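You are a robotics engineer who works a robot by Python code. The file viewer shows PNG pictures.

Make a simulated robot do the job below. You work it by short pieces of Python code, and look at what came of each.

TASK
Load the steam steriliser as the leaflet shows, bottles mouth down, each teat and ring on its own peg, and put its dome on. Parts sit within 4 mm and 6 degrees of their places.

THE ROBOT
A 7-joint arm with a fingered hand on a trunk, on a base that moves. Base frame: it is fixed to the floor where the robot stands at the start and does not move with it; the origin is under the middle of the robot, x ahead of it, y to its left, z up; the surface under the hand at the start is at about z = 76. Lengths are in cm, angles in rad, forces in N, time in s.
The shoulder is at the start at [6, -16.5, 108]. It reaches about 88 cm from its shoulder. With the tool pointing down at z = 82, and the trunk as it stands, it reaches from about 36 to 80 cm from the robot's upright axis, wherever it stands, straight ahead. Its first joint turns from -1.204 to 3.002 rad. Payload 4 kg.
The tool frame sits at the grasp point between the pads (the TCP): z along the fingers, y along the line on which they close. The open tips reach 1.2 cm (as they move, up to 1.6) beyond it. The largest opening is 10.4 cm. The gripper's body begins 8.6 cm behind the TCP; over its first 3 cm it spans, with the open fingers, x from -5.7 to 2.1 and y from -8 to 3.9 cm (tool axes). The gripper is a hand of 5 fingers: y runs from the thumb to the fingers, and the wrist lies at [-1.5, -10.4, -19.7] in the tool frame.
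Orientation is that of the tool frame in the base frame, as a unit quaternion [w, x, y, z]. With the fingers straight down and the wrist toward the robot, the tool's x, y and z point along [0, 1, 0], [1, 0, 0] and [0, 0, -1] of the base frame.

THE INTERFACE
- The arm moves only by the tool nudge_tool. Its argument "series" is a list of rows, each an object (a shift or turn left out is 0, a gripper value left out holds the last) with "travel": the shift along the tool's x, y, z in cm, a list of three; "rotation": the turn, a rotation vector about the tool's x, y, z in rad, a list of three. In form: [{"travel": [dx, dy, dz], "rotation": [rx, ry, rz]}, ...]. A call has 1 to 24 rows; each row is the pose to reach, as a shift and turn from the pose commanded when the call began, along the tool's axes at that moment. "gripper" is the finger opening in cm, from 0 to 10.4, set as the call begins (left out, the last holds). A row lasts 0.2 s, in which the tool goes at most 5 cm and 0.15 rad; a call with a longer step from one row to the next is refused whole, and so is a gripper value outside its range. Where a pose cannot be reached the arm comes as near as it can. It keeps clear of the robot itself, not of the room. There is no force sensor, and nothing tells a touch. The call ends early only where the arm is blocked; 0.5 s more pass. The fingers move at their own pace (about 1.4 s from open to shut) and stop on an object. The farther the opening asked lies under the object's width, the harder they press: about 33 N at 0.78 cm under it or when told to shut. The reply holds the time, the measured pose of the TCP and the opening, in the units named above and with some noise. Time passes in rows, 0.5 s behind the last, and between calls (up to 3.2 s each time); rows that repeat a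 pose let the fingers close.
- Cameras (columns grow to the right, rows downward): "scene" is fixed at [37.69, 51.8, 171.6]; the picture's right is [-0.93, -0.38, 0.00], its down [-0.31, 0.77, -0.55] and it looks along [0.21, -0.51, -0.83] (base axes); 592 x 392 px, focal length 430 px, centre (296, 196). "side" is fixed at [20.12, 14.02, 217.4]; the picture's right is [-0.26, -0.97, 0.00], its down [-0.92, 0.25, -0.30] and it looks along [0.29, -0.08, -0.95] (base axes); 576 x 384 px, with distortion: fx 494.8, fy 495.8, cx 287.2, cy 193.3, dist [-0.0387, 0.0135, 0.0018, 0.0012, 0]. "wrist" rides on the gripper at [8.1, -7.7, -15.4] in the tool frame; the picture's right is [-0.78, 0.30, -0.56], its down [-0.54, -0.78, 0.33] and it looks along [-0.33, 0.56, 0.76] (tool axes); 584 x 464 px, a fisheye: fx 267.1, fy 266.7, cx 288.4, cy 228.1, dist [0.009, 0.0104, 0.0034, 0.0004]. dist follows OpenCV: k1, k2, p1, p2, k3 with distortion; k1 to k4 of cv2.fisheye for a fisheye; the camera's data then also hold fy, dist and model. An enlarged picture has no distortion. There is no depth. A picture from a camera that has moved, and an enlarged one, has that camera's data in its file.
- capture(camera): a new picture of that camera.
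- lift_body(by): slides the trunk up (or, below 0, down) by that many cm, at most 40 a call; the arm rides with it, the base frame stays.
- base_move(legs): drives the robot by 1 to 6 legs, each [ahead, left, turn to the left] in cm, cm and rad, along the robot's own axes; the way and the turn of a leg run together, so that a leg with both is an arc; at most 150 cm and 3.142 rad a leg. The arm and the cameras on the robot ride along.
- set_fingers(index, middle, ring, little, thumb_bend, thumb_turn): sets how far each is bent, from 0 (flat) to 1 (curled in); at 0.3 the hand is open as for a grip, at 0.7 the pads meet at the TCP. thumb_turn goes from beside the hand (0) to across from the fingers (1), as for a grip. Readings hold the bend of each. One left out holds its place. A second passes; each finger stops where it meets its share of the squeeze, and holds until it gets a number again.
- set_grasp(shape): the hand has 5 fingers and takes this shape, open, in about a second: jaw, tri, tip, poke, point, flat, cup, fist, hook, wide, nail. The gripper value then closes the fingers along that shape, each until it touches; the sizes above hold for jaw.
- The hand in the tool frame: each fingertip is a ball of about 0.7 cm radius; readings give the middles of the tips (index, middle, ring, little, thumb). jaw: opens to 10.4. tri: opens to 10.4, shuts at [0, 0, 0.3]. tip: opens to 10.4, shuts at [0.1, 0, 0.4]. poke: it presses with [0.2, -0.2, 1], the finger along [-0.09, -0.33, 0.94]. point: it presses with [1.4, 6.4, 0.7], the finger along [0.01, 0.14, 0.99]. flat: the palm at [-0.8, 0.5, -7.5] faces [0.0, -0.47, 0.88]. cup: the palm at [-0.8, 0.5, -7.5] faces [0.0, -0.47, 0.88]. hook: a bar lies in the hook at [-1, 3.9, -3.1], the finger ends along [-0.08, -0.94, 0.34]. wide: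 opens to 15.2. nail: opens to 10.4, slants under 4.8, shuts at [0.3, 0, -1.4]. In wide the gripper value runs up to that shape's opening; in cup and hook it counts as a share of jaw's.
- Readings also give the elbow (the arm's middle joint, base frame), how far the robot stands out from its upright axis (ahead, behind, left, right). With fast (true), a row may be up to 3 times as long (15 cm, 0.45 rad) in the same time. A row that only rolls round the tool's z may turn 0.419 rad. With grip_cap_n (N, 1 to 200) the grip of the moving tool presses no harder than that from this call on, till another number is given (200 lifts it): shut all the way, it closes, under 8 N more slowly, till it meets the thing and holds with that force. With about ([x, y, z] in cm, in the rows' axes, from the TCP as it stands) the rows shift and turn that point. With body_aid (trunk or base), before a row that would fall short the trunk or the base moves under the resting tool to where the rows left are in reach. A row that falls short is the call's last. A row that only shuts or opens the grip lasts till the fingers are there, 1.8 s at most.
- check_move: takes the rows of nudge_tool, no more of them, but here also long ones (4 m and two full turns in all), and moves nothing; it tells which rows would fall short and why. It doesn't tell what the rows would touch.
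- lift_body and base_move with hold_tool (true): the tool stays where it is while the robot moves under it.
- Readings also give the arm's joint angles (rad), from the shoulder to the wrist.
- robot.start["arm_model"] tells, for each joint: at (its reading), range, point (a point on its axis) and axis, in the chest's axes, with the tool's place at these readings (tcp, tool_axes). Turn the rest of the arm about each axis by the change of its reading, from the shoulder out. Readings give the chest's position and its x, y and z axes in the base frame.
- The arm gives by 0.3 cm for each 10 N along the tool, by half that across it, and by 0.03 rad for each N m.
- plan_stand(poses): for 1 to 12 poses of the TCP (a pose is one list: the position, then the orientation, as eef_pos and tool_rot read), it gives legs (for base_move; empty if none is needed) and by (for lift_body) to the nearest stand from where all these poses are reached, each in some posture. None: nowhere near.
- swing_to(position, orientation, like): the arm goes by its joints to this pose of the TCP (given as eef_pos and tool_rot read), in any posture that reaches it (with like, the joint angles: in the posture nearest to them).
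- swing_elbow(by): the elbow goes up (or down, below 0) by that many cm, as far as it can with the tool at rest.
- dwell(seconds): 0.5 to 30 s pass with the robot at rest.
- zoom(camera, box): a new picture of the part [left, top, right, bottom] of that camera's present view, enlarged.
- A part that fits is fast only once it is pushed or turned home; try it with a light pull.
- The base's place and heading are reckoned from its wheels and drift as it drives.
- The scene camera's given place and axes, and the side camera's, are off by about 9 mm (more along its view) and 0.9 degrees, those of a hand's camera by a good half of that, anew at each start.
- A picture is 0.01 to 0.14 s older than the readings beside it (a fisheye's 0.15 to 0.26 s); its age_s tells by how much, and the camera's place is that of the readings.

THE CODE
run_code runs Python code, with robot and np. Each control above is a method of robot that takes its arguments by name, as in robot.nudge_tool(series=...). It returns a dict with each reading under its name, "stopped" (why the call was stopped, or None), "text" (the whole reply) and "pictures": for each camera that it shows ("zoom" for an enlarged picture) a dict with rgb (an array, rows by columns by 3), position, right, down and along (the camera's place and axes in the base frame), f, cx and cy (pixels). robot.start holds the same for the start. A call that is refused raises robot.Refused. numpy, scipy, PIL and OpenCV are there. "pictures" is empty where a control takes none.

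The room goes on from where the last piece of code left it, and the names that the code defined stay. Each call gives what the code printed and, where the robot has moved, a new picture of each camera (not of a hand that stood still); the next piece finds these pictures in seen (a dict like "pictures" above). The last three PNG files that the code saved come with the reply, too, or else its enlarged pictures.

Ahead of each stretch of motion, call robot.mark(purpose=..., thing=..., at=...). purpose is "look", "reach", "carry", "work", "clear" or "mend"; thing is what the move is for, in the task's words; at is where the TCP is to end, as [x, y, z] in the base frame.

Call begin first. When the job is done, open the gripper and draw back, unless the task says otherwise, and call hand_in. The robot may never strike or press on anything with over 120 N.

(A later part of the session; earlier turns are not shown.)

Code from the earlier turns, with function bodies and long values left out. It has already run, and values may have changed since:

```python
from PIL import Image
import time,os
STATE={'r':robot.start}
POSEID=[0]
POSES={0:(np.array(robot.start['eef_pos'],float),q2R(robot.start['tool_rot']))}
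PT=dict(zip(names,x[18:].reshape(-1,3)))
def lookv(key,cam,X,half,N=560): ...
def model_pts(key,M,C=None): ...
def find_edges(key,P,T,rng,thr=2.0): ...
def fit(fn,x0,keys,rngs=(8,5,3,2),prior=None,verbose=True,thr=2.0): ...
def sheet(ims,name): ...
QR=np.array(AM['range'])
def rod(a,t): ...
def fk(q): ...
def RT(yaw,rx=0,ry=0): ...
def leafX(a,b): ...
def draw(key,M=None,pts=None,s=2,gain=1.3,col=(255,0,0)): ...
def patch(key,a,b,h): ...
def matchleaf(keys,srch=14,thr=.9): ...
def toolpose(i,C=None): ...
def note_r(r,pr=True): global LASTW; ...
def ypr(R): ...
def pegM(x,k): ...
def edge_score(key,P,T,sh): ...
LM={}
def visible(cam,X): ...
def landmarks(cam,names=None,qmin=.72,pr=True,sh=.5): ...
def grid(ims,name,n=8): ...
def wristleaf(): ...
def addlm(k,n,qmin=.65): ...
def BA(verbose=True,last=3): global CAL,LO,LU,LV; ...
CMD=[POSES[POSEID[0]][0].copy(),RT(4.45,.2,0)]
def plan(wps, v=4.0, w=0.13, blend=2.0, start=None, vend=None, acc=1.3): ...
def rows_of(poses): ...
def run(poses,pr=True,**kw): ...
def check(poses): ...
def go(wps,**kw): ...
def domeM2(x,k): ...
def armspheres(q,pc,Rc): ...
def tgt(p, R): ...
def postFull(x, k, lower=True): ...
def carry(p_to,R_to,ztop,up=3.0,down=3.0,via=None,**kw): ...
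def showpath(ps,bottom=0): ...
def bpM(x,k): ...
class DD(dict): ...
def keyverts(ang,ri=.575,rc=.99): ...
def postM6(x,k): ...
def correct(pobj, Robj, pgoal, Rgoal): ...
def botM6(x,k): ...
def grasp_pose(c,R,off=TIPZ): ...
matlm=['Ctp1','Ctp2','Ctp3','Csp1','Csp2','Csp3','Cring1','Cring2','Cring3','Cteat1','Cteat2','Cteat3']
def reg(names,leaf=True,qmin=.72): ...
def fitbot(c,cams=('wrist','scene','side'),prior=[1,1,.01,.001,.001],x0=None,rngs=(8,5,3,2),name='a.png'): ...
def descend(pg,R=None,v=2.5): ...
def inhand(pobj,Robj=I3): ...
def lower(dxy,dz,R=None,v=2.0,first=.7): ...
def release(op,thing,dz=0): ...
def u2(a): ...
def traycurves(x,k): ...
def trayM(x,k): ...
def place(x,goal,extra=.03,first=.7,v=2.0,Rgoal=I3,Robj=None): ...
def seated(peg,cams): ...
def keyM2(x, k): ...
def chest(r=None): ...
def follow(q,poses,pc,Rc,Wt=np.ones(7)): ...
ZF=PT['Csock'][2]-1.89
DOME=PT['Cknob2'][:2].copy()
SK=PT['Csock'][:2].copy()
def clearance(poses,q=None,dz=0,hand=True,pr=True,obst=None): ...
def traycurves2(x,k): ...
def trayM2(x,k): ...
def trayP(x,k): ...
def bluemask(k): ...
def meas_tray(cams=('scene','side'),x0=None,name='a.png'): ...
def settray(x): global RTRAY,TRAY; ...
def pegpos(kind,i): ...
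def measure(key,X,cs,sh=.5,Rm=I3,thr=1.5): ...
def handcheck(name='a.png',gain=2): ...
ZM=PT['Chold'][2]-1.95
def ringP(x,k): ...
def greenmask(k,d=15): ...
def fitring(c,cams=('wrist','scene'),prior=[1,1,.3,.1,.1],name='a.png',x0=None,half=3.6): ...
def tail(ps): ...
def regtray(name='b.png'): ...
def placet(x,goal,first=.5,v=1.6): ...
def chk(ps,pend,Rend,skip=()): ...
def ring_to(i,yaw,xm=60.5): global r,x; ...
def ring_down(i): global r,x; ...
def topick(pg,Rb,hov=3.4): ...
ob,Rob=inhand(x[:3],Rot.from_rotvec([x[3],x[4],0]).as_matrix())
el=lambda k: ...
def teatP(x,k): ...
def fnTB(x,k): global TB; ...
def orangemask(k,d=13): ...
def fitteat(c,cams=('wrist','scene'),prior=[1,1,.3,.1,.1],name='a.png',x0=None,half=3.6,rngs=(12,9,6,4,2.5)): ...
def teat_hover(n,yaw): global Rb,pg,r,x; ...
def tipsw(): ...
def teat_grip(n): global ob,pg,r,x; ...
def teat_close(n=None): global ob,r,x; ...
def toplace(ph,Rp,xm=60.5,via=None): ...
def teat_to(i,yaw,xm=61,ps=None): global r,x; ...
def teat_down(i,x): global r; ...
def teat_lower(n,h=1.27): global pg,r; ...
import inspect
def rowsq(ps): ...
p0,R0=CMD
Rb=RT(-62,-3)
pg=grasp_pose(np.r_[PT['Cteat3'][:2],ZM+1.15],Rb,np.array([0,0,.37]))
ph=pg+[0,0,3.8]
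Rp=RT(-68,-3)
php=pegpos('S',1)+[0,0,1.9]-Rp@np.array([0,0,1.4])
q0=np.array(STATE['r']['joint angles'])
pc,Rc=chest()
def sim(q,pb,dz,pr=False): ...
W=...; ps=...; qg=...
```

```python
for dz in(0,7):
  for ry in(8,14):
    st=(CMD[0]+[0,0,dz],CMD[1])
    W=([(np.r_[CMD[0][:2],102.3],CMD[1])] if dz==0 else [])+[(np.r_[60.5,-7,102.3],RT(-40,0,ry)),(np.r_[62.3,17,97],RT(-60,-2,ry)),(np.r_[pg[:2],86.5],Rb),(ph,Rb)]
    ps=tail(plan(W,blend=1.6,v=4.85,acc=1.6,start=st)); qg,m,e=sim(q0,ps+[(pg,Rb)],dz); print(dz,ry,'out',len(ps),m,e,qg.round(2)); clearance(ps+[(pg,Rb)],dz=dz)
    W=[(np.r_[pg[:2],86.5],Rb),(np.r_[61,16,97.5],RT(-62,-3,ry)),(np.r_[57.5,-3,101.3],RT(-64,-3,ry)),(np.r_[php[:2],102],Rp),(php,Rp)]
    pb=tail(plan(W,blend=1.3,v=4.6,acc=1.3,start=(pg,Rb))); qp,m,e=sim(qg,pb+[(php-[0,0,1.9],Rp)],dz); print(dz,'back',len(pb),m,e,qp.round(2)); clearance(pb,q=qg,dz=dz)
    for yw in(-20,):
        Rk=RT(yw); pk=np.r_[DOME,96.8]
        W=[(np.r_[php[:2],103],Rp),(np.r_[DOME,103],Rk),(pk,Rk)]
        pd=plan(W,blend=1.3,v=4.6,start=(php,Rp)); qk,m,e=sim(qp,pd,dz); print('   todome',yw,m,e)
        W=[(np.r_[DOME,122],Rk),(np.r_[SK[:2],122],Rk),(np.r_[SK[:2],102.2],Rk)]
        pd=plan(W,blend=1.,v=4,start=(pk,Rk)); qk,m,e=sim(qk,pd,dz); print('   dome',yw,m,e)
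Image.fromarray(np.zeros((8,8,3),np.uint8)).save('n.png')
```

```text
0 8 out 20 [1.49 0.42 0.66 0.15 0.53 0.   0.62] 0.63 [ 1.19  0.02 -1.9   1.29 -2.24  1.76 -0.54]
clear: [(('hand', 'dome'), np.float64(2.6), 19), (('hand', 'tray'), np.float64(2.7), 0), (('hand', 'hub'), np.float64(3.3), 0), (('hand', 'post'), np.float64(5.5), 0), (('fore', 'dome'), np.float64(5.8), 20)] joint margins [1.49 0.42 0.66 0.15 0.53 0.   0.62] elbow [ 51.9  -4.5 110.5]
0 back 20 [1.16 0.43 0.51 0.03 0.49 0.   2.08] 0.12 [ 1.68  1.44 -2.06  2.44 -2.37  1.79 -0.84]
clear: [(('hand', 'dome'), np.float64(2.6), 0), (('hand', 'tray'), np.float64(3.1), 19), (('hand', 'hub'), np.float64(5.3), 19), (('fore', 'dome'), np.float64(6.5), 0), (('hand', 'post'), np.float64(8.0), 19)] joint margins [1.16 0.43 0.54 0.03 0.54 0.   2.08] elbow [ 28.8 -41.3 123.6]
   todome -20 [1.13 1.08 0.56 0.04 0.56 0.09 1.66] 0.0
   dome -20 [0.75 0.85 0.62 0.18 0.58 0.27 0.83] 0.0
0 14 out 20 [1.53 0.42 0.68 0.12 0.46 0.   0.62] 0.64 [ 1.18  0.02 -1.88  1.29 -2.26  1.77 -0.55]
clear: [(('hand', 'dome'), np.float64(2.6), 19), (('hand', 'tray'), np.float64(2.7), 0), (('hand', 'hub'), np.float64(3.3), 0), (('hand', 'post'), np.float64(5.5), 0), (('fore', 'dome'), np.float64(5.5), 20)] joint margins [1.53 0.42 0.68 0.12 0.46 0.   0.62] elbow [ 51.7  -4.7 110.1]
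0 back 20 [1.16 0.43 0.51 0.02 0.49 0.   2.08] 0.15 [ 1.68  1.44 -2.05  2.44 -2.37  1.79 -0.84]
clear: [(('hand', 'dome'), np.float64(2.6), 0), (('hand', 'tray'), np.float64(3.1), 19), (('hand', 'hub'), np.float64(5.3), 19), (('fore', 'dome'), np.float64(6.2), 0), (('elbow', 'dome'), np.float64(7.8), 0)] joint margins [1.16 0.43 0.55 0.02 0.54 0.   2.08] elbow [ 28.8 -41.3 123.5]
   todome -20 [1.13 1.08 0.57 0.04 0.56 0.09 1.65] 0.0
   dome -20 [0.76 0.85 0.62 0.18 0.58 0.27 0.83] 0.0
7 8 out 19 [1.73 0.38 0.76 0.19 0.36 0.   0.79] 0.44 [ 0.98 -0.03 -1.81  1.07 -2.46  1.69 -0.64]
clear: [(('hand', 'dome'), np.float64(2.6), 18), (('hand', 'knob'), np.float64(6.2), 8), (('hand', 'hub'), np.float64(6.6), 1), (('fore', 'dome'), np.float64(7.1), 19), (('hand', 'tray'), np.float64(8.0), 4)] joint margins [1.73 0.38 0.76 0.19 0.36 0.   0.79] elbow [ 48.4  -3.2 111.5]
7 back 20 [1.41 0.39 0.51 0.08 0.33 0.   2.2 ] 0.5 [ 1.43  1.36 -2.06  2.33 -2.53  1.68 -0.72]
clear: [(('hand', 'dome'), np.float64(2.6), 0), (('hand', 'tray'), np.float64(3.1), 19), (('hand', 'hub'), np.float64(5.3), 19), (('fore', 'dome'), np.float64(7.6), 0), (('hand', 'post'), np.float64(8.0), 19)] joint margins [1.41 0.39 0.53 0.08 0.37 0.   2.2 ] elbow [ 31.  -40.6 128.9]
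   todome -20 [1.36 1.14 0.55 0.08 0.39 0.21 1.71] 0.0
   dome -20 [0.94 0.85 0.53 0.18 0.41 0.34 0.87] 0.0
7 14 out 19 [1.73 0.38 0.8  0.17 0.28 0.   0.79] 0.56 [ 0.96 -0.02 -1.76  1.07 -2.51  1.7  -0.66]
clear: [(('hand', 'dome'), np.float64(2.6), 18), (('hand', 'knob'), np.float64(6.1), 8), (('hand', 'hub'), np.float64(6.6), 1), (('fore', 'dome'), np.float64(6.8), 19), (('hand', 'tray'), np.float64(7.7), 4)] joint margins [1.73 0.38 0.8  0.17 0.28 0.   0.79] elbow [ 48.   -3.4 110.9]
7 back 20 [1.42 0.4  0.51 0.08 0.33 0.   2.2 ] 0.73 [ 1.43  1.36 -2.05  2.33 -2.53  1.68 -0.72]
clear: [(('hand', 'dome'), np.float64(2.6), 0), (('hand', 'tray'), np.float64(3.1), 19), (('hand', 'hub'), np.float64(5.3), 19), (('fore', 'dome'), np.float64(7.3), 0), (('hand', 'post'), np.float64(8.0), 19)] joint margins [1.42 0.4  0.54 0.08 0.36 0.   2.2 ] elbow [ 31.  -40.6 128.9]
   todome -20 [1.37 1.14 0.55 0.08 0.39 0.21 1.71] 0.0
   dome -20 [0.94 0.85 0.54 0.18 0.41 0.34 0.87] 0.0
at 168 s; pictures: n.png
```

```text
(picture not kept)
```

```python
dz=7
st=(CMD[0]+[0,0,dz],CMD[1])
res=[]
for ym,rx,ry in [(-40,0,0),(-40,12,0),(-40,-12,0),(-40,0,-12),(-40,12,-10),(-40,12,10),(-20,0,0),(-20,12,0),(-60,12,0)]:
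    W=[(np.r_[60.5,-7,102.3],RT(ym,rx*.7,ry*.7)),(np.r_[62.3,17.5,96.5],RT(min(ym-15,-40),rx,ry)),(np.r_[pg[:2],86],Rb),(ph,Rb)]
    ps=tail(plan(W,blend=1.6,v=4.85,acc=1.6,start=st)); qs=follow(q0,ps,pc+[0,0,dz],Rc); print(ym,rx,ry,len(ps),np.array(qs)[:,5].round(2))
Image.fromarray(np.zeros((8,8,3),np.uint8)).save('n.png')
```

```text
-40 0 0 19 [0.8  0.91 1.11 1.34 1.56 1.76 1.89 1.97 2.01 2.01 2.01 2.   1.95 1.89 1.84 1.8  1.79 1.79 1.79]
-40 12 0 19 [0.81 0.92 1.11 1.32 1.51 1.67 1.78 1.83 1.87 1.9  1.91 1.91 1.9  1.89 1.85 1.81 1.8  1.79 1.79]
-40 -12 0 19 [0.8  0.91 1.11 1.36 1.62 1.86 2.01 2.01 2.01 2.01 2.01 2.   1.91 1.82 1.76 1.73 1.71 1.71 1.71]
-40 0 -12 19 [0.81 0.95 1.17 1.44 1.68 1.88 2.   2.01 2.01 2.01 2.01 1.99 1.91 1.84 1.79 1.75 1.74 1.74 1.74]
-40 12 -10 19 [0.82 0.96 1.18 1.42 1.63 1.8  1.89 1.94 1.97 1.99 1.99 1.96 1.93 1.9  1.85 1.81 1.8  1.79 1.79]
-40 12 10 19 [0.8  0.9  1.06 1.25 1.42 1.57 1.67 1.74 1.79 1.83 1.84 1.86 1.88 1.88 1.85 1.81 1.8  1.8  1.8 ]
-20 0 0 19 [0.79 0.88 1.03 1.2  1.38 1.55 1.69 1.8  1.88 1.94 1.97 1.98 1.97 1.95 1.91 1.87 1.85 1.85 1.85]
-20 12 0 20 [0.8  0.89 1.04 1.2  1.35 1.49 1.6  1.68 1.74 1.79 1.82 1.84 1.87 1.89 1.9  1.87 1.83 1.82 1.81 1.81]
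-60 12 0 21 [0.8  0.9  1.07 1.26 1.44 1.6  1.74 1.86 1.94 1.98 2.   2.01 2.   1.97 1.92 1.88 1.83 1.79 1.77 1.77 1.77]
at 168 s; pictures: n.png
```

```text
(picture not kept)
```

```python
robot.mark(purpose='clear',thing='teat',at=(CMD[0]+[0,0,7]).tolist())
r=robot.lift_body(by=7); print(r['text'][:300]); CMD[0]=CMD[0]+[0,0,7]; note_r(r)
print(POSES[POSEID[0]][0]-CMD[0])
W=[(np.r_[60.5,-7,102.3],RT(-40,8,6)),(np.r_[62.3,17.5,96.5],RT(-55,10,7)),(np.r_[pg[:2],86],Rb),(ph,Rb)]
ps=tail(plan(W,blend=1.6,v=4.85,acc=1.6)); rowsq(ps); check(ps+[(pg,Rb)]); clearance(ps+[(pg,Rb)])
Image.fromarray(np.zeros((8,8,3),np.uint8)).save('n.png')
```

```text
time: 169.8
eef_pos: [59.01, -30.83, 102.66]
tool_rot: [-0.008, 0.756, 0.655, 0.011]
opening: 2.98
shape: tri
bend: [0.58, 0.59, 0.95, 0.96, 0.59, 1.0]
fingertips: [[0.9, 2.24, 0.4], [-0.84, 2.13, 0.37], [-2.47, -0.66, -5.6], [-3.66, -0.82, -6.11], [-0.11, -2.33, 0.29]]
joint angles: [1.232, 1.747, 
pose 71 t 169.8 stopped None [ 59.01 -30.83 102.66] yaw/rx/ry [-8.19 -0.13  1.55] open 2.98 q [1.232, 1.747, -1.543, 2.087, -2.149, 0.759, -2.295] elbow [19.77, -41.69, 132.06] chest [13.74, 7.65, 130.74]
[-0.147 -0.136 -0.077]
[ 59.2 -29.5 102.7] [-10.   0.   2.] [ 1.24  1.72 -1.54  2.1  -2.18  0.8  -2.22] [ 21. -42. 132.]
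[ 59.4 -26.8 102.7] [-13.   1.   3.] [ 1.24  1.66 -1.54  2.15 -2.25  0.9  -2.06] [ 22. -42. 131.]
[ 59.6 -22.7 102.6] [-19.   2.   4.] [ 1.25  1.57 -1.54  2.21 -2.32  1.06 -1.84] [ 25. -42. 130.]
[ 59.9 -18.2 102.5] [-25.   4.   4.] [ 1.26  1.43 -1.53  2.25 -2.35  1.24 -1.61] [ 30. -41. 129.]
[ 60.1 -13.6 102.4] [-31.   6.   5.] [ 1.27  1.27 -1.52  2.27 -2.35  1.42 -1.41] [ 34. -39. 127.]
[ 60.4  -9.  102.3] [-37.   7.   6.] [ 1.27  1.11 -1.51  2.25 -2.33  1.57 -1.22] [ 39. -36. 126.]
[ 60.7  -4.5 101.7] [-42.   8.   6.] [ 1.26  0.94 -1.51  2.2  -2.32  1.68 -1.07] [ 43. -33. 124.]
[ 61.   -0.  100.6] [-44.   9.   6.] [ 1.24  0.79 -1.51  2.14 -2.32  1.76 -0.95] [ 46. -29. 123.]
[61.3  4.4 99.6] [-47.   9.   7.] [ 1.23  0.64 -1.52  2.05 -2.33  1.81 -0.85] [ 49. -25. 121.]
[61.7  8.9 98.5] [-50.   9.   7.] [ 1.21  0.49 -1.52  1.94 -2.33  1.85 -0.77] [ 51. -20. 120.]
[62.  13.3 97.5] [-52.  10.   7.] [ 1.19  0.35 -1.52  1.82 -2.33  1.88 -0.71] [ 52. -15. 119.]
[62.4 17.  95.3] [-56.   8.   6.] [ 1.17  0.21 -1.55  1.66 -2.35  1.89 -0.67] [ 52. -11. 118.]
[62.8 16.1 90.9] [-59.   3.   3.] [ 1.12  0.14 -1.62  1.52 -2.4   1.89 -0.65] [ 51.  -9. 116.]
[63.2 15.2 87.2] [-61.  -1.   1.] [ 1.08  0.09 -1.68  1.37 -2.43  1.88 -0.65] [ 51.  -7. 115.]
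[63.3 14.9 84.5] [-62.  -3.   0.] [ 1.05  0.05 -1.71  1.28 -2.46  1.85 -0.65] [ 50.  -6. 113.]
[63.3 14.9 82.7] [-62.  -3.   0.] [ 1.02  0.03 -1.73  1.22 -2.47  1.81 -0.65] [ 49.  -5. 113.]
[63.3 14.9 82.1] [-62.  -3.   0.] [ 1.01  0.03 -1.73  1.2  -2.48  1.8  -0.65] [ 49.  -5. 113.]
[63.3 14.9 81.9] [-62.  -3.   0.] [ 1.01  0.02 -1.73  1.2  -2.48  1.79 -0.65] [ 49.  -5. 112.]
[63.3 14.9 81.9] [-62.  -3.   0.] [ 1.01  0.02 -1.73  1.2  -2.48  1.79 -0.65] [ 49.  -5. 112.]
check: 20 rows; every row is in reach
fingertips at the last pose, as now bent (base frame): [[65.0, 13.4, 77.9], [63.3, 12.6, 77.9], [60.5, 14.6, 83.7], [59.3, 14.2, 84.3], [62.0, 16.9, 77.8]]
clear: [(('hand', 'dome'), np.float64(2.6), 18), (('hand', 'knob'), np.float64(5.5), 8), (('hand', 'hub'), np.float64(6.7), 2), (('fore', 'dome'), np.float64(6.8), 19), (('hand', 'tray'), np.float64(7.9), 4)] joint margins [1.7  0.38 0.8  0.25 0.35 0.11 0.78] elbow [ 48.   -3.4 110.9]
at 170 s; pictures: scene, wrist, side, n.png
```

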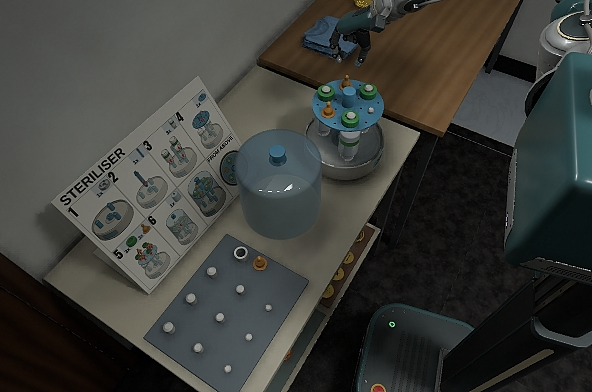

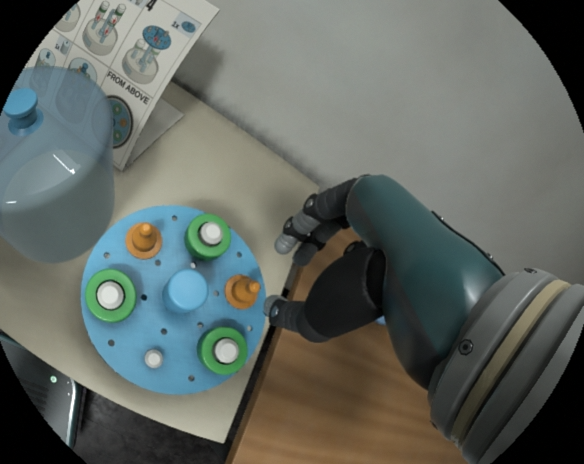

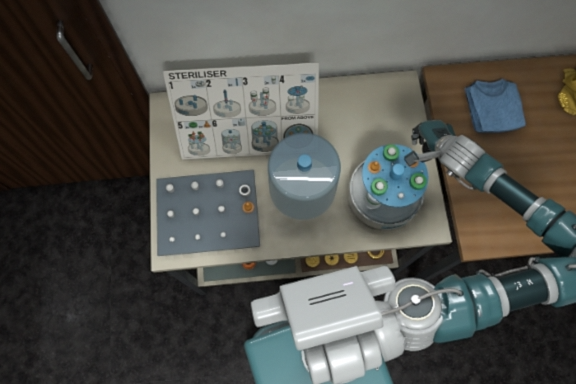

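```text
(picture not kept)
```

```python
W=[(np.r_[60.3,-4,102.3],RT(-42,8,6)),(np.r_[62.3,17.5,96.5],RT(-55,10,7)),(np.r_[pg[:2],86],Rb),(ph,Rb)]
ps=tail(plan(W,blend=1.6,v=4.85,acc=1.6)); chk(ps,pg,Rb)
robot.mark(purpose='reach',thing='teat',at=pg.tolist())
r=run(ps,gripper=3.5); reg(matlm,qmin=.8)
n='Cteat3'
x=fitteat(np.r_[PT[n][:2],ZM],('wrist',),prior=[1,1,.01,.001,.001]); print(x[:2]-PT[n][:2]); clearance([tuple(CMD),(pg,Rb)])
```

```text
check: 20 rows; every row is in reach
fingertips at the last pose, as now bent (base frame): [[65.0, 13.4, 77.9], [63.3, 12.6, 77.9], [60.5, 14.6, 83.7], [59.3, 14.2, 84.3], [62.0, 16.9, 77.8]]
clear: [(('hand', 'dome'), np.float64(2.6), 18), (('hand', 'knob'), np.float64(6.0), 8), (('hand', 'hub'), np.float64(6.7), 2), (('fore', 'dome'), np.float64(6.8), 19), (('hand', 'tray'), np.float64(8.0), 4)] joint margins [1.7  0.38 0.81 0.23 0.35 0.11 0.78] elbow [ 48.   -3.4 110.9]
pose 72 t 174.5 stopped None [63.02 14.84 81.81] yaw/rx/ry [-61.87  -2.72   0.03] open 3.45 q [1.122, 0.016, -1.894, 1.241, -2.307, 1.73, -0.55] elbow [50.89, -4.18, 115.22] chest [13.79, 8.12, 130.51]
   err [-0.288 -0.033 -0.057] [0.26 0.11 0.13] bend [0.56, 0.57, 0.95, 0.96, 0.57, 1.0] tips [[0.95, 2.55, 0.38], [-0.91, 2.4, 0.37], [-2.47, -0.66, -5.6], [-3.66, -0.82, -6.11], [0.0, -2.44, 0.3]]
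leaf 25
reg 3 [-0.04  -0.022 -0.019] [-1.4  0.1  0.9]
   gwrist n 116 / 116 med|r| 0.3
[ 0.006 -0.011]
clear: [(('hand', 'dome'), np.float64(2.6), 0), (('fore', 'dome'), np.float64(7.9), 1), (('flange', 'dome'), np.float64(9.1), 1), (('hand', 'knob'), np.float64(10.7), 0), (('fore', 'knob'), np.float64(11.1), 1)] joint margins [1.84 0.37 0.64 1.06 0.52 0.29 2.42] elbow [ 49.7  -2.6 113.3]
at 175 s; pictures: scene, wrist, side, a.png
```

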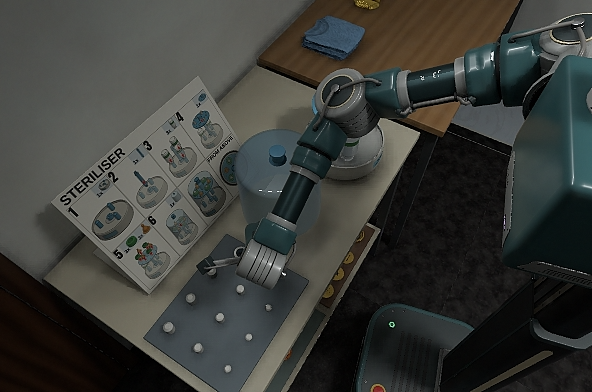

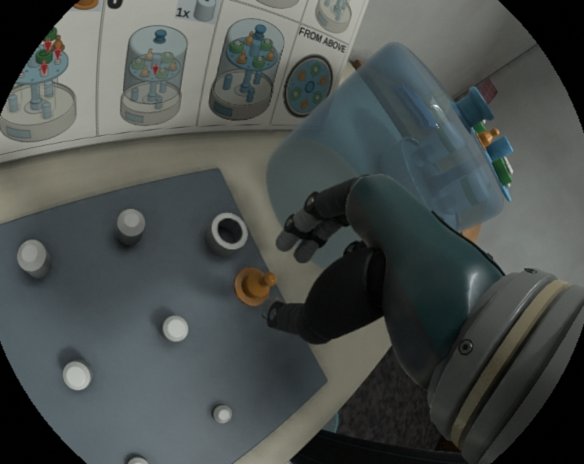

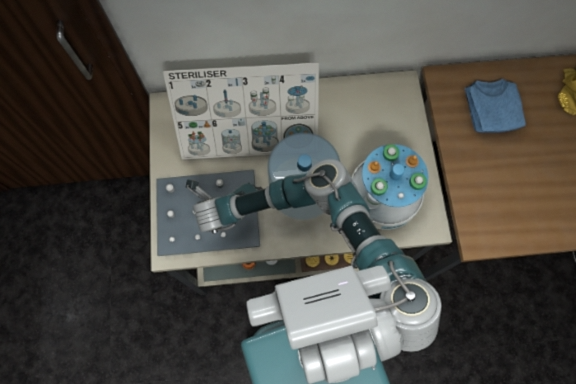

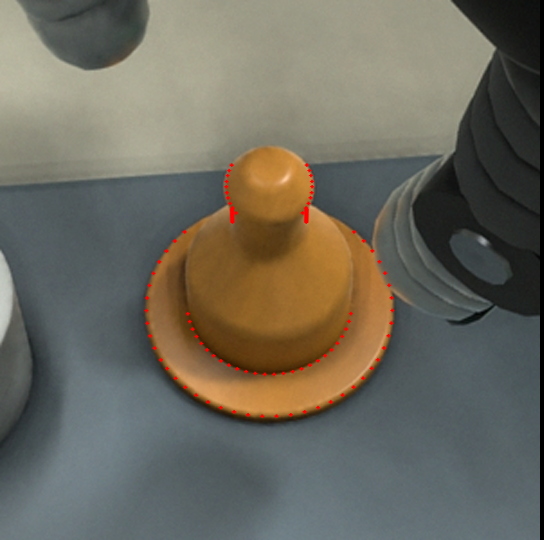

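```python
h=teat_lower('Cteat3',h=1.08)
Image.fromarray(np.zeros((8,8,3),np.uint8)).save('n.png')
```

```text
pose 73 t 176.2 stopped None [63.52 14.86 78.08] yaw/rx/ry [-61.87  -2.72   0.03] open 3.53 q [1.063, -0.03, -1.929, 1.101, -2.334, 1.642, -0.576] elbow [49.59, -2.64, 113.35] chest [13.78, 8.13, 130.51]
   err [-0.144 -0.022  0.005] [0.26 0.11 0.13] bend [0.56, 0.56, 0.95, 0.96, 0.57, 1.0] tips [[0.95, 2.55, 0.38], [-0.93, 2.51, 0.39], [-2.47, -0.66, -5.6], [-3.66, -0.82, -6.11], [0.0, -2.44, 0.3]]
leaf 10
reg 2 [ 0.001 -0.09   0.019] [ 0.9 -0.3  0. ]
tip heights [1.292 1.278 1.137] teat in hand [-0.138 -0.221  1.542]
at 176 s; pictures: scene, wrist, side, n.png
```

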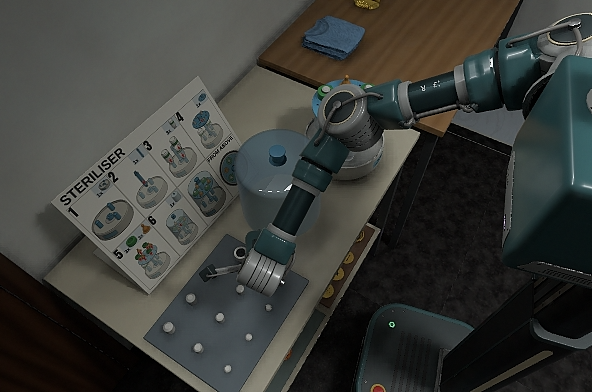

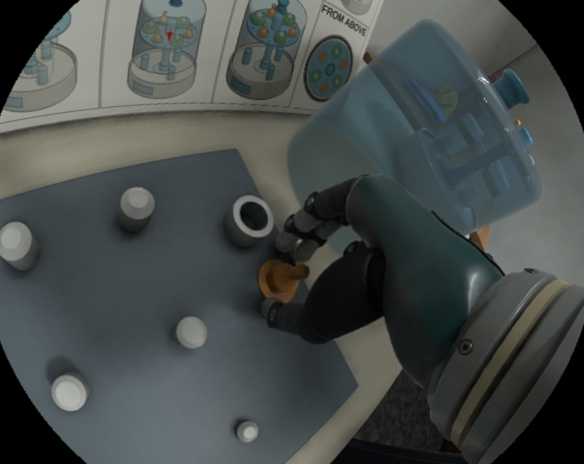

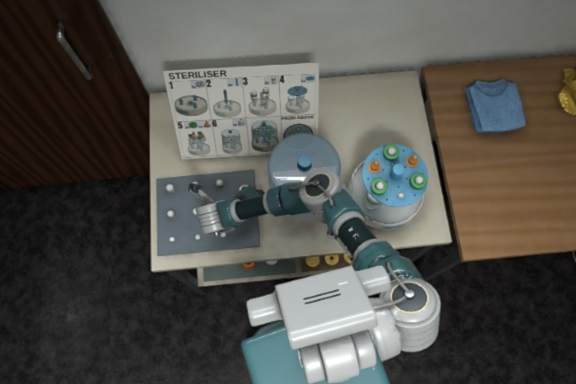

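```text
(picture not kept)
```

```python
teat_close('Cteat3')
Rp=RT(-68,-3); php=pegpos('S',1)+[0,0,1.9]-Rp@ob
W=[(np.r_[CMD[0][:2],86.5],CMD[1]),(np.r_[61,16.5,97.5],RT(-60,10,7)),(np.r_[57,-3,101.6],RT(-62,10,7)),(np.r_[php[0]+1,php[1]+2.5,102],RT(-68,0,2)),(np.r_[php[:2],100.5],Rp),(php,Rp)]
ps=tail(plan(W,blend=1.2,v=4.6,acc=1.3)); rowsq(ps); check(ps+[(php-[0,0,1.9],Rp)]); clearance(ps+[(php-[0,0,1.9],Rp)])
```

```text
pose 74 t 178.0 stopped None [63.51 14.85 78.07] yaw/rx/ry [-61.87  -2.72   0.03] open 1.77 q [1.063, -0.03, -1.929, 1.101, -2.334, 1.642, -0.574] elbow [49.59, -2.64, 113.35] chest [13.78, 8.13, 130.51]
   err [-0.154 -0.032 -0.005] [0.26 0.11 0.13] bend [0.65, 0.63, 0.98, 0.99, 0.63, 1.0] tips [[0.75, 1.29, 0.39], [-0.96, 1.71, 0.26], [-2.57, -0.67, -6.0], [-3.59, -0.85, -6.6], [0.07, -1.52, 0.19]]
leaf 10
reg 2 [ 0.006 -0.089  0.021] [ 1.  -0.2 -0.4]
   gwrist n 81 / 116 med|r| 0.48
[ 0.002 -0.283 -0.017] [-0.287  0.909] [-0.259  0.023  1.563] tip heights [1.215 1.362 1.282]
[63.7 14.9 79.2] [-62.  -3.   0.] [ 1.08 -0.02 -1.92  1.12 -2.32  1.66 -0.58] [ 50.  -3. 114.]
[63.7 14.9 81.6] [-62.  -3.   0.] [ 1.12  0.01 -1.9   1.2  -2.3   1.71 -0.57] [ 51.  -4. 115.]
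[63.6 14.9 85.2] [-62.  -3.   0.] [ 1.18  0.04 -1.87  1.31 -2.27  1.77 -0.56] [ 52.  -5. 117.]
[62.9 15.3 89.6] [-61.   1.   2.] [ 1.24  0.11 -1.8   1.48 -2.23  1.82 -0.53] [ 53.  -7. 119.]
[61.9 16.  93.9] [-61.   6.   5.] [ 1.29  0.19 -1.73  1.64 -2.19  1.83 -0.49] [ 53. -10. 121.]
[60.7 15.1 97.7] [-60.  10.   7.] [ 1.33  0.28 -1.66  1.8  -2.15  1.84 -0.46] [ 53. -13. 122.]
[59.8 10.8 98.7] [-61.  10.   7.] [ 1.34  0.41 -1.66  1.93 -2.14  1.85 -0.45] [ 53. -17. 123.]
[59.   6.5 99.6] [-61.  10.   7.] [ 1.36  0.54 -1.66  2.05 -2.14  1.85 -0.46] [ 51. -21. 124.]
[ 58.1   2.2 100.5] [-61.  10.   7.] [ 1.37  0.68 -1.66  2.15 -2.14  1.84 -0.49] [ 49. -25. 125.]
[ 57.2  -2.1 101.4] [-62.  10.   7.] [ 1.39  0.83 -1.66  2.24 -2.15  1.82 -0.54] [ 46. -29. 126.]
[ 56.1  -6.4 101.7] [-63.   8.   6.] [ 1.4   0.96 -1.68  2.31 -2.17  1.82 -0.58] [ 44. -33. 127.]
[ 54.9 -10.8 101.8] [-64.   6.   5.] [ 1.41  1.08 -1.71  2.35 -2.21  1.82 -0.63] [ 40. -35. 127.]
[ 53.7 -15.1 101.9] [-66.   4.   4.] [ 1.41  1.2  -1.74  2.39 -2.26  1.81 -0.7 ] [ 37. -38. 128.]
[ 52.6 -19.1 101.9] [-67.   1.   3.] [ 1.42  1.32 -1.76  2.41 -2.31  1.79 -0.77] [ 33. -39. 129.]
[ 51.7 -22.3 101.6] [-68.  -1.   2.] [ 1.41  1.41 -1.78  2.41 -2.37  1.78 -0.82] [ 30. -40. 129.]
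[ 51.  -24.1 100.1] [-68.  -3.   0.] [ 1.37  1.43 -1.82  2.4  -2.45  1.76 -0.83] [ 30. -40. 129.]
[ 50.9 -24.3  98.5] [-68.  -3.   0.] [ 1.34  1.42 -1.85  2.38 -2.49  1.73 -0.81] [ 30. -40. 128.]
[ 50.9 -24.4  98. ] [-68.  -3.   0.] [ 1.33  1.41 -1.86  2.37 -2.5   1.72 -0.8 ] [ 30. -40. 128.]
[ 50.9 -24.4  97.8] [-68.  -3.   0.] [ 1.33  1.41 -1.86  2.37 -2.5   1.72 -0.8 ] [ 30. -40. 128.]
[ 50.9 -24.4  97.8] [-68.  -3.   0.] [ 1.33  1.41 -1.86  2.36 -2.5   1.72 -0.8 ] [ 30. -40. 128.]
check: 21 rows; every row is in reach
fingertips at the last pose, as now bent (base frame): [[51.9, -25.3, 95.6], [50.5, -26.3, 95.7], [48.0, -24.4, 101.9], [46.9, -24.7, 102.5], [50.1, -23.0, 95.7]]
clear: [(('hand', 'tray'), np.float64(1.4), 20), (('hand', 'dome'), np.float64(2.5), 0), (('hand', 'hub'), np.float64(3.6), 20), (('hand', 'post'), np.float64(6.4), 20), (('hand', 'bB'), np.float64(6.8), 20)] joint margins [1.55 0.38 0.65 0.1  0.32 0.16 2.17] elbow [ 30.9 -40.1 127.7]
at 178 s; pictures: scene, wrist, side, a.png
```

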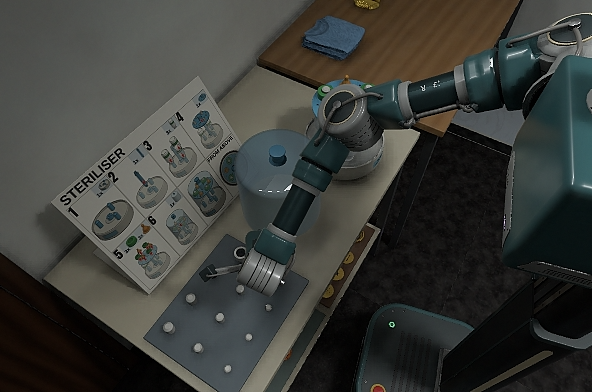

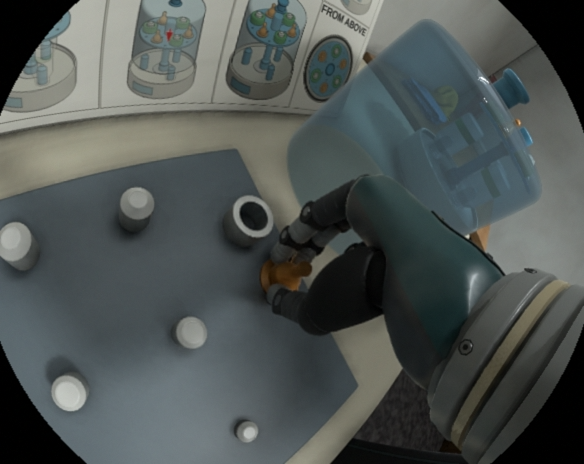

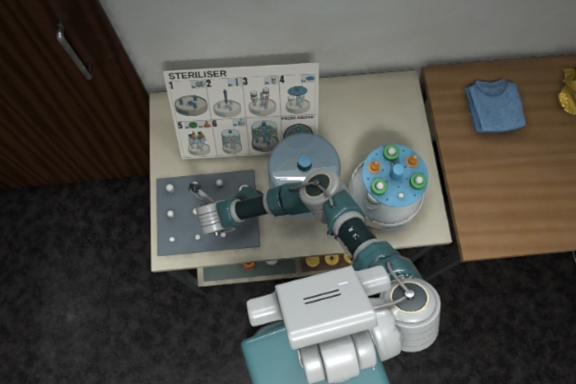

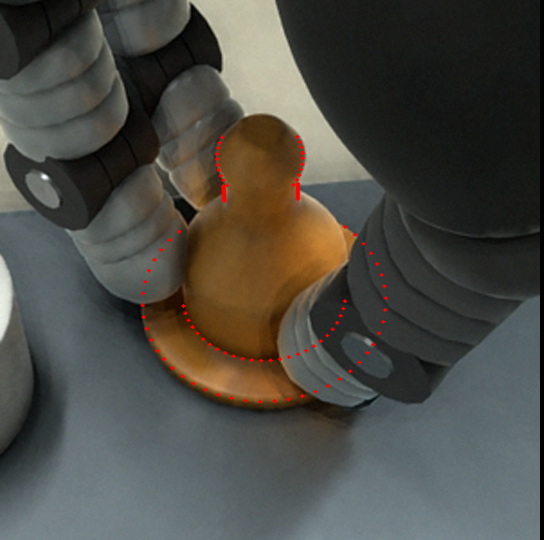

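```python
x=fitteat(np.r_[x[:2],ZM],('wrist',),prior=[1,1,.1,.1,.1]); ob=inhand(x[:3])[0]; print(x[:3],np.degrees(x[3:]),ob)
```

```text
gwrist n 83 / 116 med|r| 0.45
[63.351 14.532 76.526] [-1.183  0.747] [-0.255  0.051  1.569]
at 178 s; pictures: a.png
```

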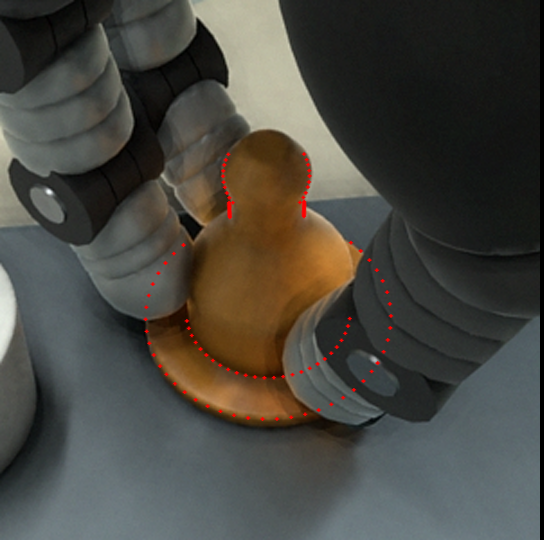

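```python
Rp=RT(-68,-3); php=pegpos('S',1)+[0,0,1.9]-Rp@ob
W=[(np.r_[CMD[0][:2],86.5],CMD[1]),(np.r_[61,16.5,97.5],RT(-60,10,7)),(np.r_[57,-3,101.6],RT(-62,10,7)),(np.r_[php[0]+.7,php[1]+2,102],RT(-68,0,2)),(np.r_[php[:2],100.5],Rp),(php,Rp)]
ps=tail(plan(W,blend=1.2,v=4.4,acc=1.1)); chk(ps,php-[0,0,1.9],Rp,skip=('tray',))
robot.mark(purpose='carry',thing='teat',at=(php-[0,0,1.9]).tolist())
r=run(ps); regtray('z.png'); os.remove('z.png'); i=1
pa,Ra=toolpose(POSEID[0]); c=pa+Ra@ob
x=fitteat(c,('wrist',),prior=[1,1,.1,.1,.1]); print('wrist only',x[:3]-pegpos('S',i),np.degrees(x[3:]),x[:3]-c)
x=fitteat(c,('wrist','scene'),x0=x); print('both',x[:3]-pegpos('S',i),np.degrees(x[3:]),x[:3]-c)
```

```text
check: 22 rows; every row is in reach
fingertips at the last pose, as now bent (base frame): [[51.9, -25.3, 95.6], [50.5, -26.3, 95.7], [47.9, -24.3, 101.9], [46.9, -24.6, 102.5], [50.1, -22.9, 95.7]]
clear: [(('hand', 'dome'), np.float64(2.5), 0), (('hand', 'hub'), np.float64(3.6), 21), (('hand', 'post'), np.float64(6.4), 21), (('hand', 'bB'), np.float64(6.8), 21), (('hand', 'bC'), np.float64(7.7), 21)] joint margins [1.55 0.38 0.65 0.1  0.32 0.16 2.17] elbow [ 30.9 -40.1 127.7]
pose 75 t 182.7 stopped None [ 50.74 -24.17  97.65] yaw/rx/ry [-67.85  -3.06   0.1 ] open 1.68 q [1.415, 1.396, -1.965, 2.382, -2.501, 1.73, -0.761] elbow [30.93, -40.22, 128.53] chest [13.7, 7.73, 130.49]
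   err [-0.117  0.166 -0.133] [-0.01 -0.12  0.15] bend [0.66, 0.63, 1.0, 1.0, 0.64, 1.0] tips [[0.81, 1.28, 0.36], [-0.93, 1.59, 0.43], [-2.49, -0.47, -6.38], [-3.57, -0.64, -6.89], [0.12, -1.48, 0.27]]
tray [ 56.659 -25.164  94.313] [-5.879  0.09   0.009]
   twrist n 574 / 1202 med|r| 0.32
pose corr [-0.186 -0.146  0.031] [ 2.1  2.  -0. ]
   gwrist n 82 / 116 med|r| 0.38
wrist only [-0.108 -0.041  1.795] [ 0.344 -2.453] [ 0.208 -0.057 -0.008]
   gwrist n 81 / 116 med|r| 0.31
   gscene n 40 / 116 med|r| 0.36
both [-0.109 -0.022  1.741] [ 2.453 -3.094] [ 0.207 -0.038 -0.062]
at 183 s; pictures: scene, wrist, side, a.png
```

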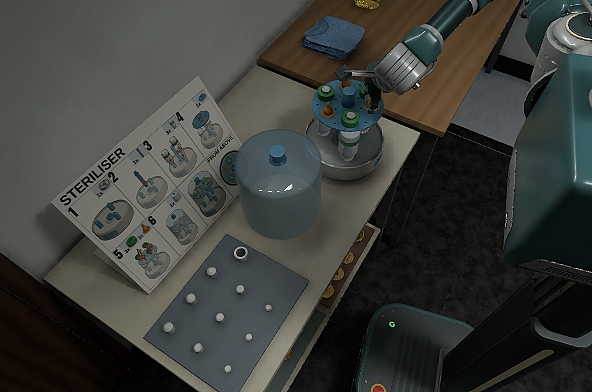

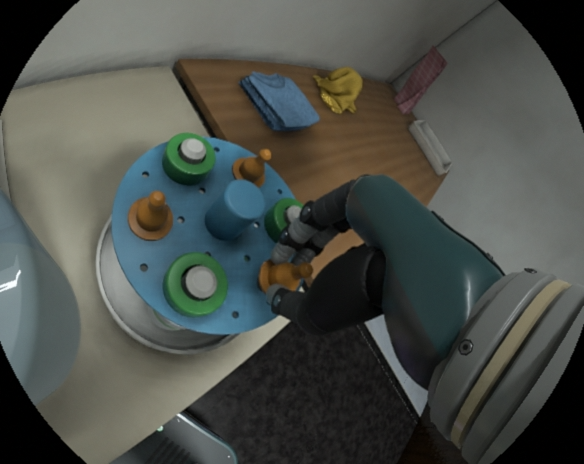

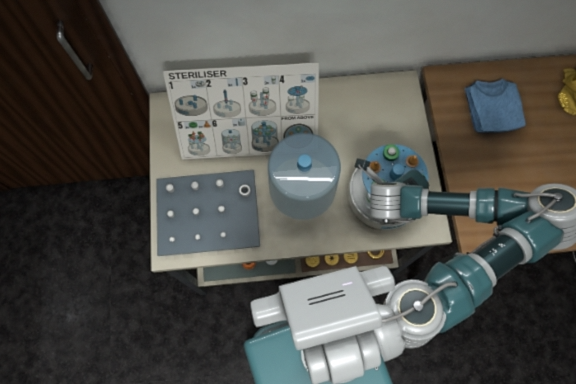

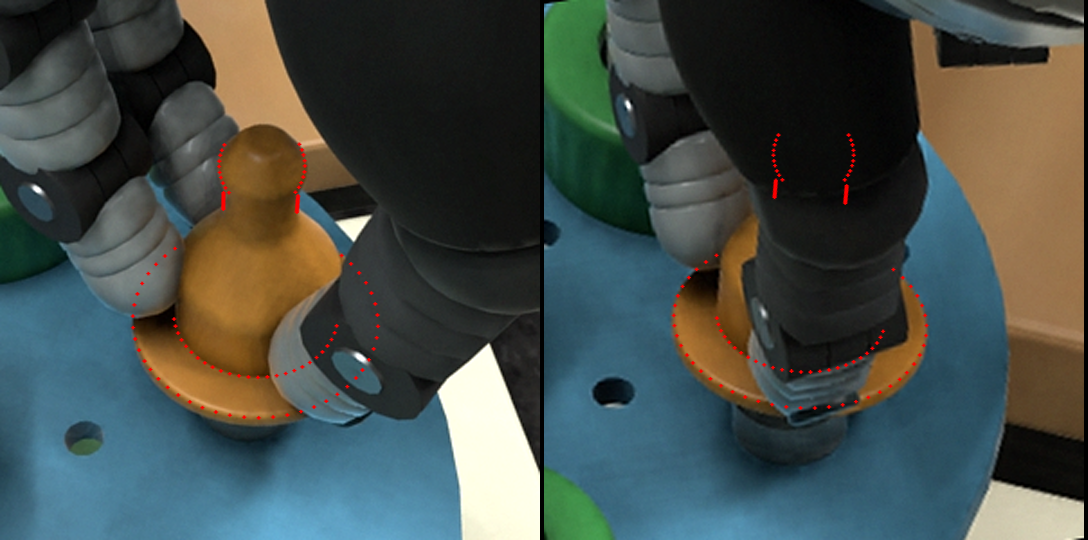

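```python
x[3:]=np.radians([1.0,-2.4]); x[2]=pegpos('S',1)[2]+1.77
teat_down(1,x)
```

```text
pose 76 t 184.0 stopped None [ 50.81 -24.35  96.06] yaw/rx/ry [-67.85  -2.93  -2.33] open 1.68 q [1.388, 1.349, -1.976, 2.33, -2.487, 1.726, -0.759] elbow [32.26, -39.95, 128.23] chest [13.71, 7.73, 130.49]
   err [-0.223 -0.061  0.002] [ 0.1  -0.23  0.08] bend [0.66, 0.63, 1.0, 1.0, 0.64, 1.0] tips [[1.01, 1.23, 0.29], [-0.93, 1.59, 0.43], [-2.49, -0.47, -6.38], [-3.57, -0.64, -6.89], [0.12, -1.48, 0.27]]
tray [ 56.661 -25.165  94.311] [-5.9    0.097  0.011]
   twrist n 579 / 1202 med|r| 0.32
pose corr [-0.057 -0.079 -0.011] [ 0.6 -1.5  1.7]
   gwrist n 82 / 116 med|r| 0.45
   gscene n 42 / 116 med|r| 0.49
both [-0.009 -0.052  0.067] [ 1.906 -0.927] tip heights [1.472 1.426 1.388]
at 184 s; pictures: scene, wrist, side, a.png
```

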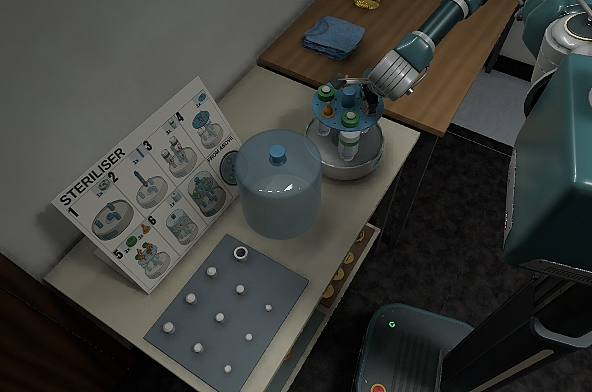

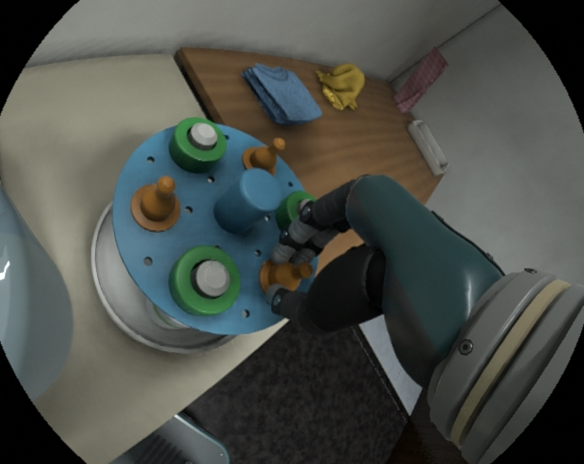

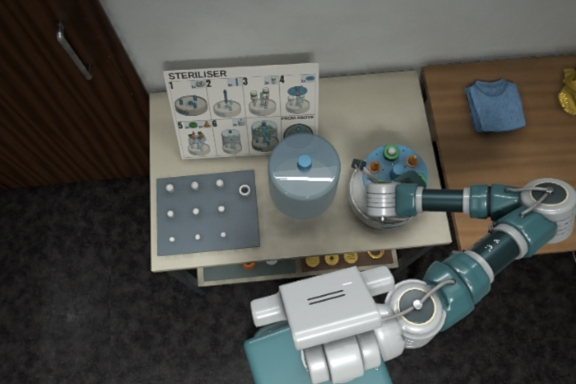

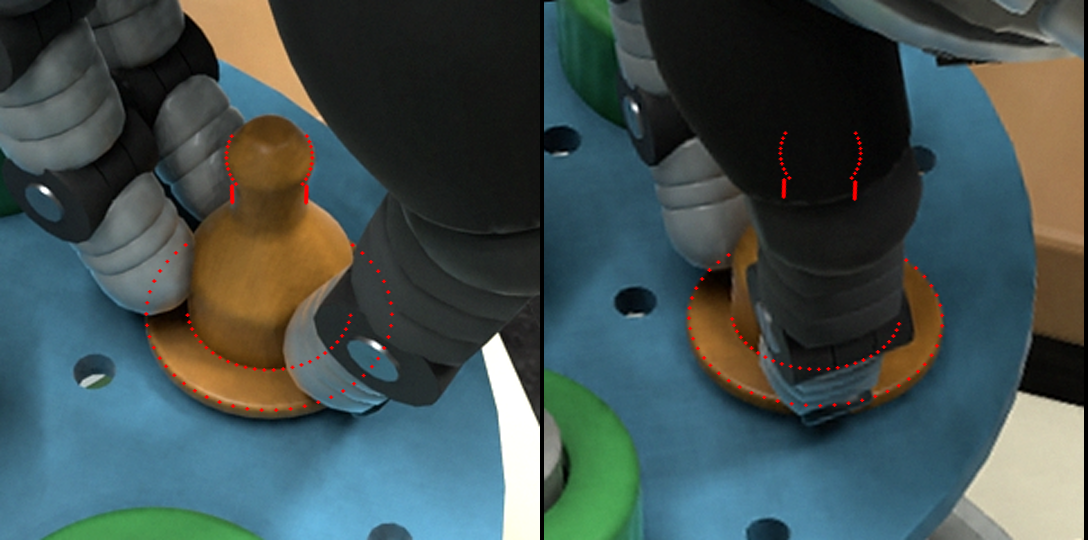

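```python
r=release(3.0,'teat')
regtray('z.png'); os.remove('z.png')
y=fitteat(pegpos('S',1),('wrist','scene')); print('both',y[:3]-pegpos('S',1),np.degrees(y[3:]))
```

```text
released: opening 3.07 t 185.6
tray [ 56.66  -25.167  94.313] [-5.891  0.113  0.022]
   twrist n 602 / 1202 med|r| 0.33
pose corr [-0.056 -0.071 -0.044] [ 1.  -0.4  2. ]
   gwrist n 104 / 116 med|r| 0.27
   gscene n 38 / 116 med|r| 0.29
both [-0.004  0.008 -0.001] [-0.458  0.417]
at 186 s; pictures: scene, wrist, side, a.png
```

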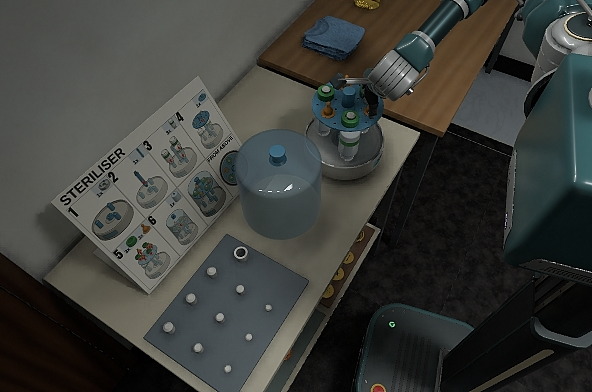

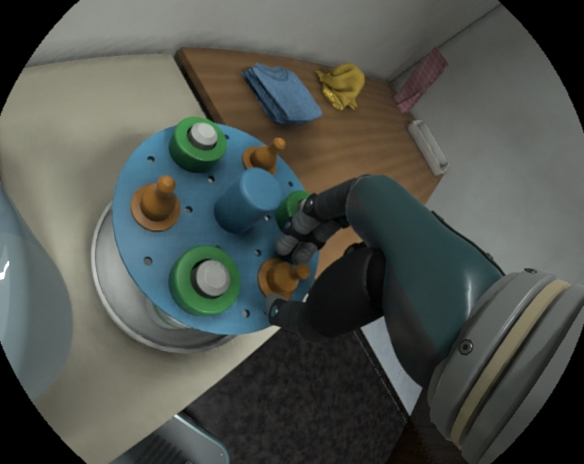

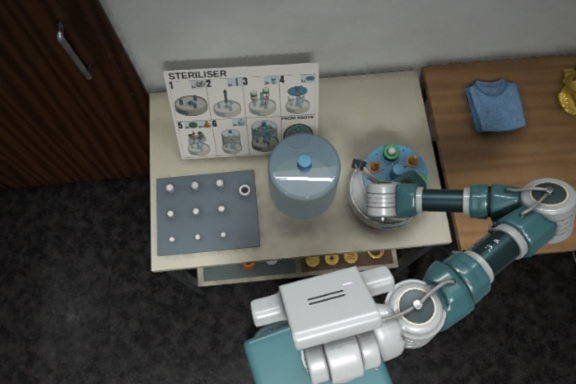

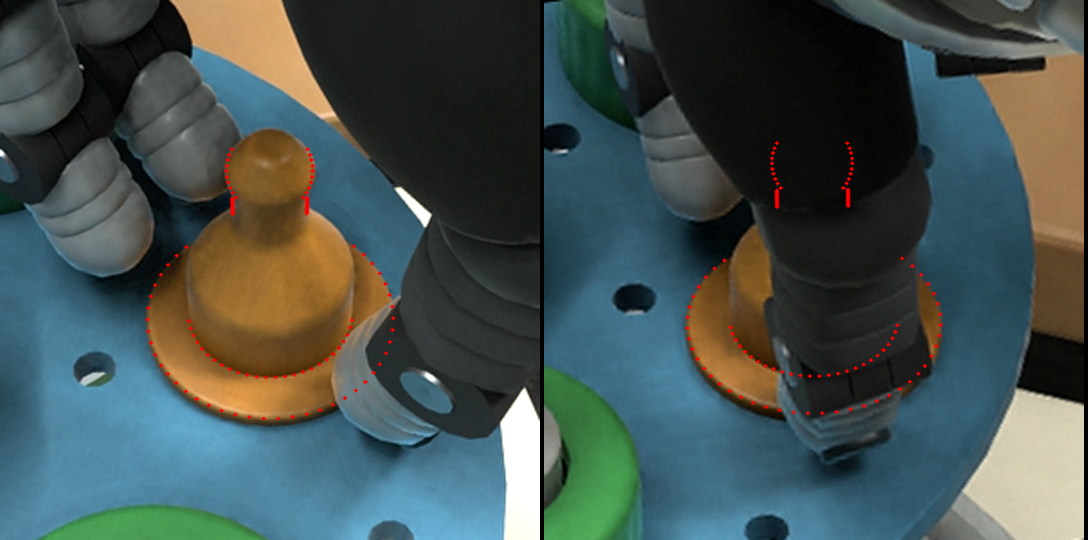

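```python
ks=[]
for cm in('scene','side'):
    k=cm[:2]+'_dome'; lookv(k,cm,np.r_[DOME,87],14,N=560); ks.append(k)
xd=fit(domeM2,np.r_[DOME,76.4,0,0],ks,rngs=(6,4,3,2),thr=.8,prior=[1,1,.3,.02,.02]); print(xd[:3],np.degrees(xd[3:]))
sheet([draw(k,domeM2(xd,k),s=1.3) for k in ks],'a.png')
ks=[]
for cm in('scene','side','wrist'):
    k=cm[:2]+'_base'; lookv(k,cm,np.r_[SK[:2],82],12,N=560); ks.append(k)
sheet([draw(k,None,s=1.1,gain=1.6) for k in ks],'b.png')
print(SK,ZF,PT.get('Cknob2'),LM.get('Cknob2'))
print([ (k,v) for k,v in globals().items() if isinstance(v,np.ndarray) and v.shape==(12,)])
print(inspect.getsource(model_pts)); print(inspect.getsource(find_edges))
```

```text
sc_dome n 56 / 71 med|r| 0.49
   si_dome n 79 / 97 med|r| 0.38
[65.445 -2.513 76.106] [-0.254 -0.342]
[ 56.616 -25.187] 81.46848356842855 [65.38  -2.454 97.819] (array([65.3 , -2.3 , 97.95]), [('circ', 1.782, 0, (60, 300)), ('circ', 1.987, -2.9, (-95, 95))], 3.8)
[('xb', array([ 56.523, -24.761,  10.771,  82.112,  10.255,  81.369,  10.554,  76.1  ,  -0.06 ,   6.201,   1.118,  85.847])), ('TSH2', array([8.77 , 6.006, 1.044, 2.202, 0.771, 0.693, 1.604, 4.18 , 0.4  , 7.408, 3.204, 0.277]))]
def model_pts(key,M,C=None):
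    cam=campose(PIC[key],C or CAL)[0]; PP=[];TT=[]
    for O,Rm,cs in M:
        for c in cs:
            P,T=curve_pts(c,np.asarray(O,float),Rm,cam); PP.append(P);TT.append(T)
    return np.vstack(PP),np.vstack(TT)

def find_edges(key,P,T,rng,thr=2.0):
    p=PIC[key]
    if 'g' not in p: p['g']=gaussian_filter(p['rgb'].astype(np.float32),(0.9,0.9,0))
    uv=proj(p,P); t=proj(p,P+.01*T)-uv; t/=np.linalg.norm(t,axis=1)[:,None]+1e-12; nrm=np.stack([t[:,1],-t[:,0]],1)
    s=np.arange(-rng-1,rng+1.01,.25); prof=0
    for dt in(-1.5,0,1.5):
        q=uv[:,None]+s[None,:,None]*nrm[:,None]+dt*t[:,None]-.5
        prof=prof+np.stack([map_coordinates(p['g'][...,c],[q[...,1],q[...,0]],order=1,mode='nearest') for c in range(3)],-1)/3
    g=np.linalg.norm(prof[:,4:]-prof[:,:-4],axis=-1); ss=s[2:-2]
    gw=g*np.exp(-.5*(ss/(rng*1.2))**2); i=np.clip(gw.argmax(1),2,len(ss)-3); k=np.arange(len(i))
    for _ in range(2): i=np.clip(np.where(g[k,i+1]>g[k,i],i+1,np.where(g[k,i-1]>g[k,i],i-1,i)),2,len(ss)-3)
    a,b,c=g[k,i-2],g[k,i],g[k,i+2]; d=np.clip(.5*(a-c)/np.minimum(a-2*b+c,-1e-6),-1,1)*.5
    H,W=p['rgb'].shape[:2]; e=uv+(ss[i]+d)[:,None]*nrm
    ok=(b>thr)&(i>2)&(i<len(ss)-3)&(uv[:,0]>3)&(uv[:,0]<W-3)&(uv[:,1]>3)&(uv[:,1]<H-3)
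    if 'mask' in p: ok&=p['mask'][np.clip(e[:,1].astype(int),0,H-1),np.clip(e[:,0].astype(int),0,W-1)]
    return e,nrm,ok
at 186 s; pictures: a.png, b.png
```

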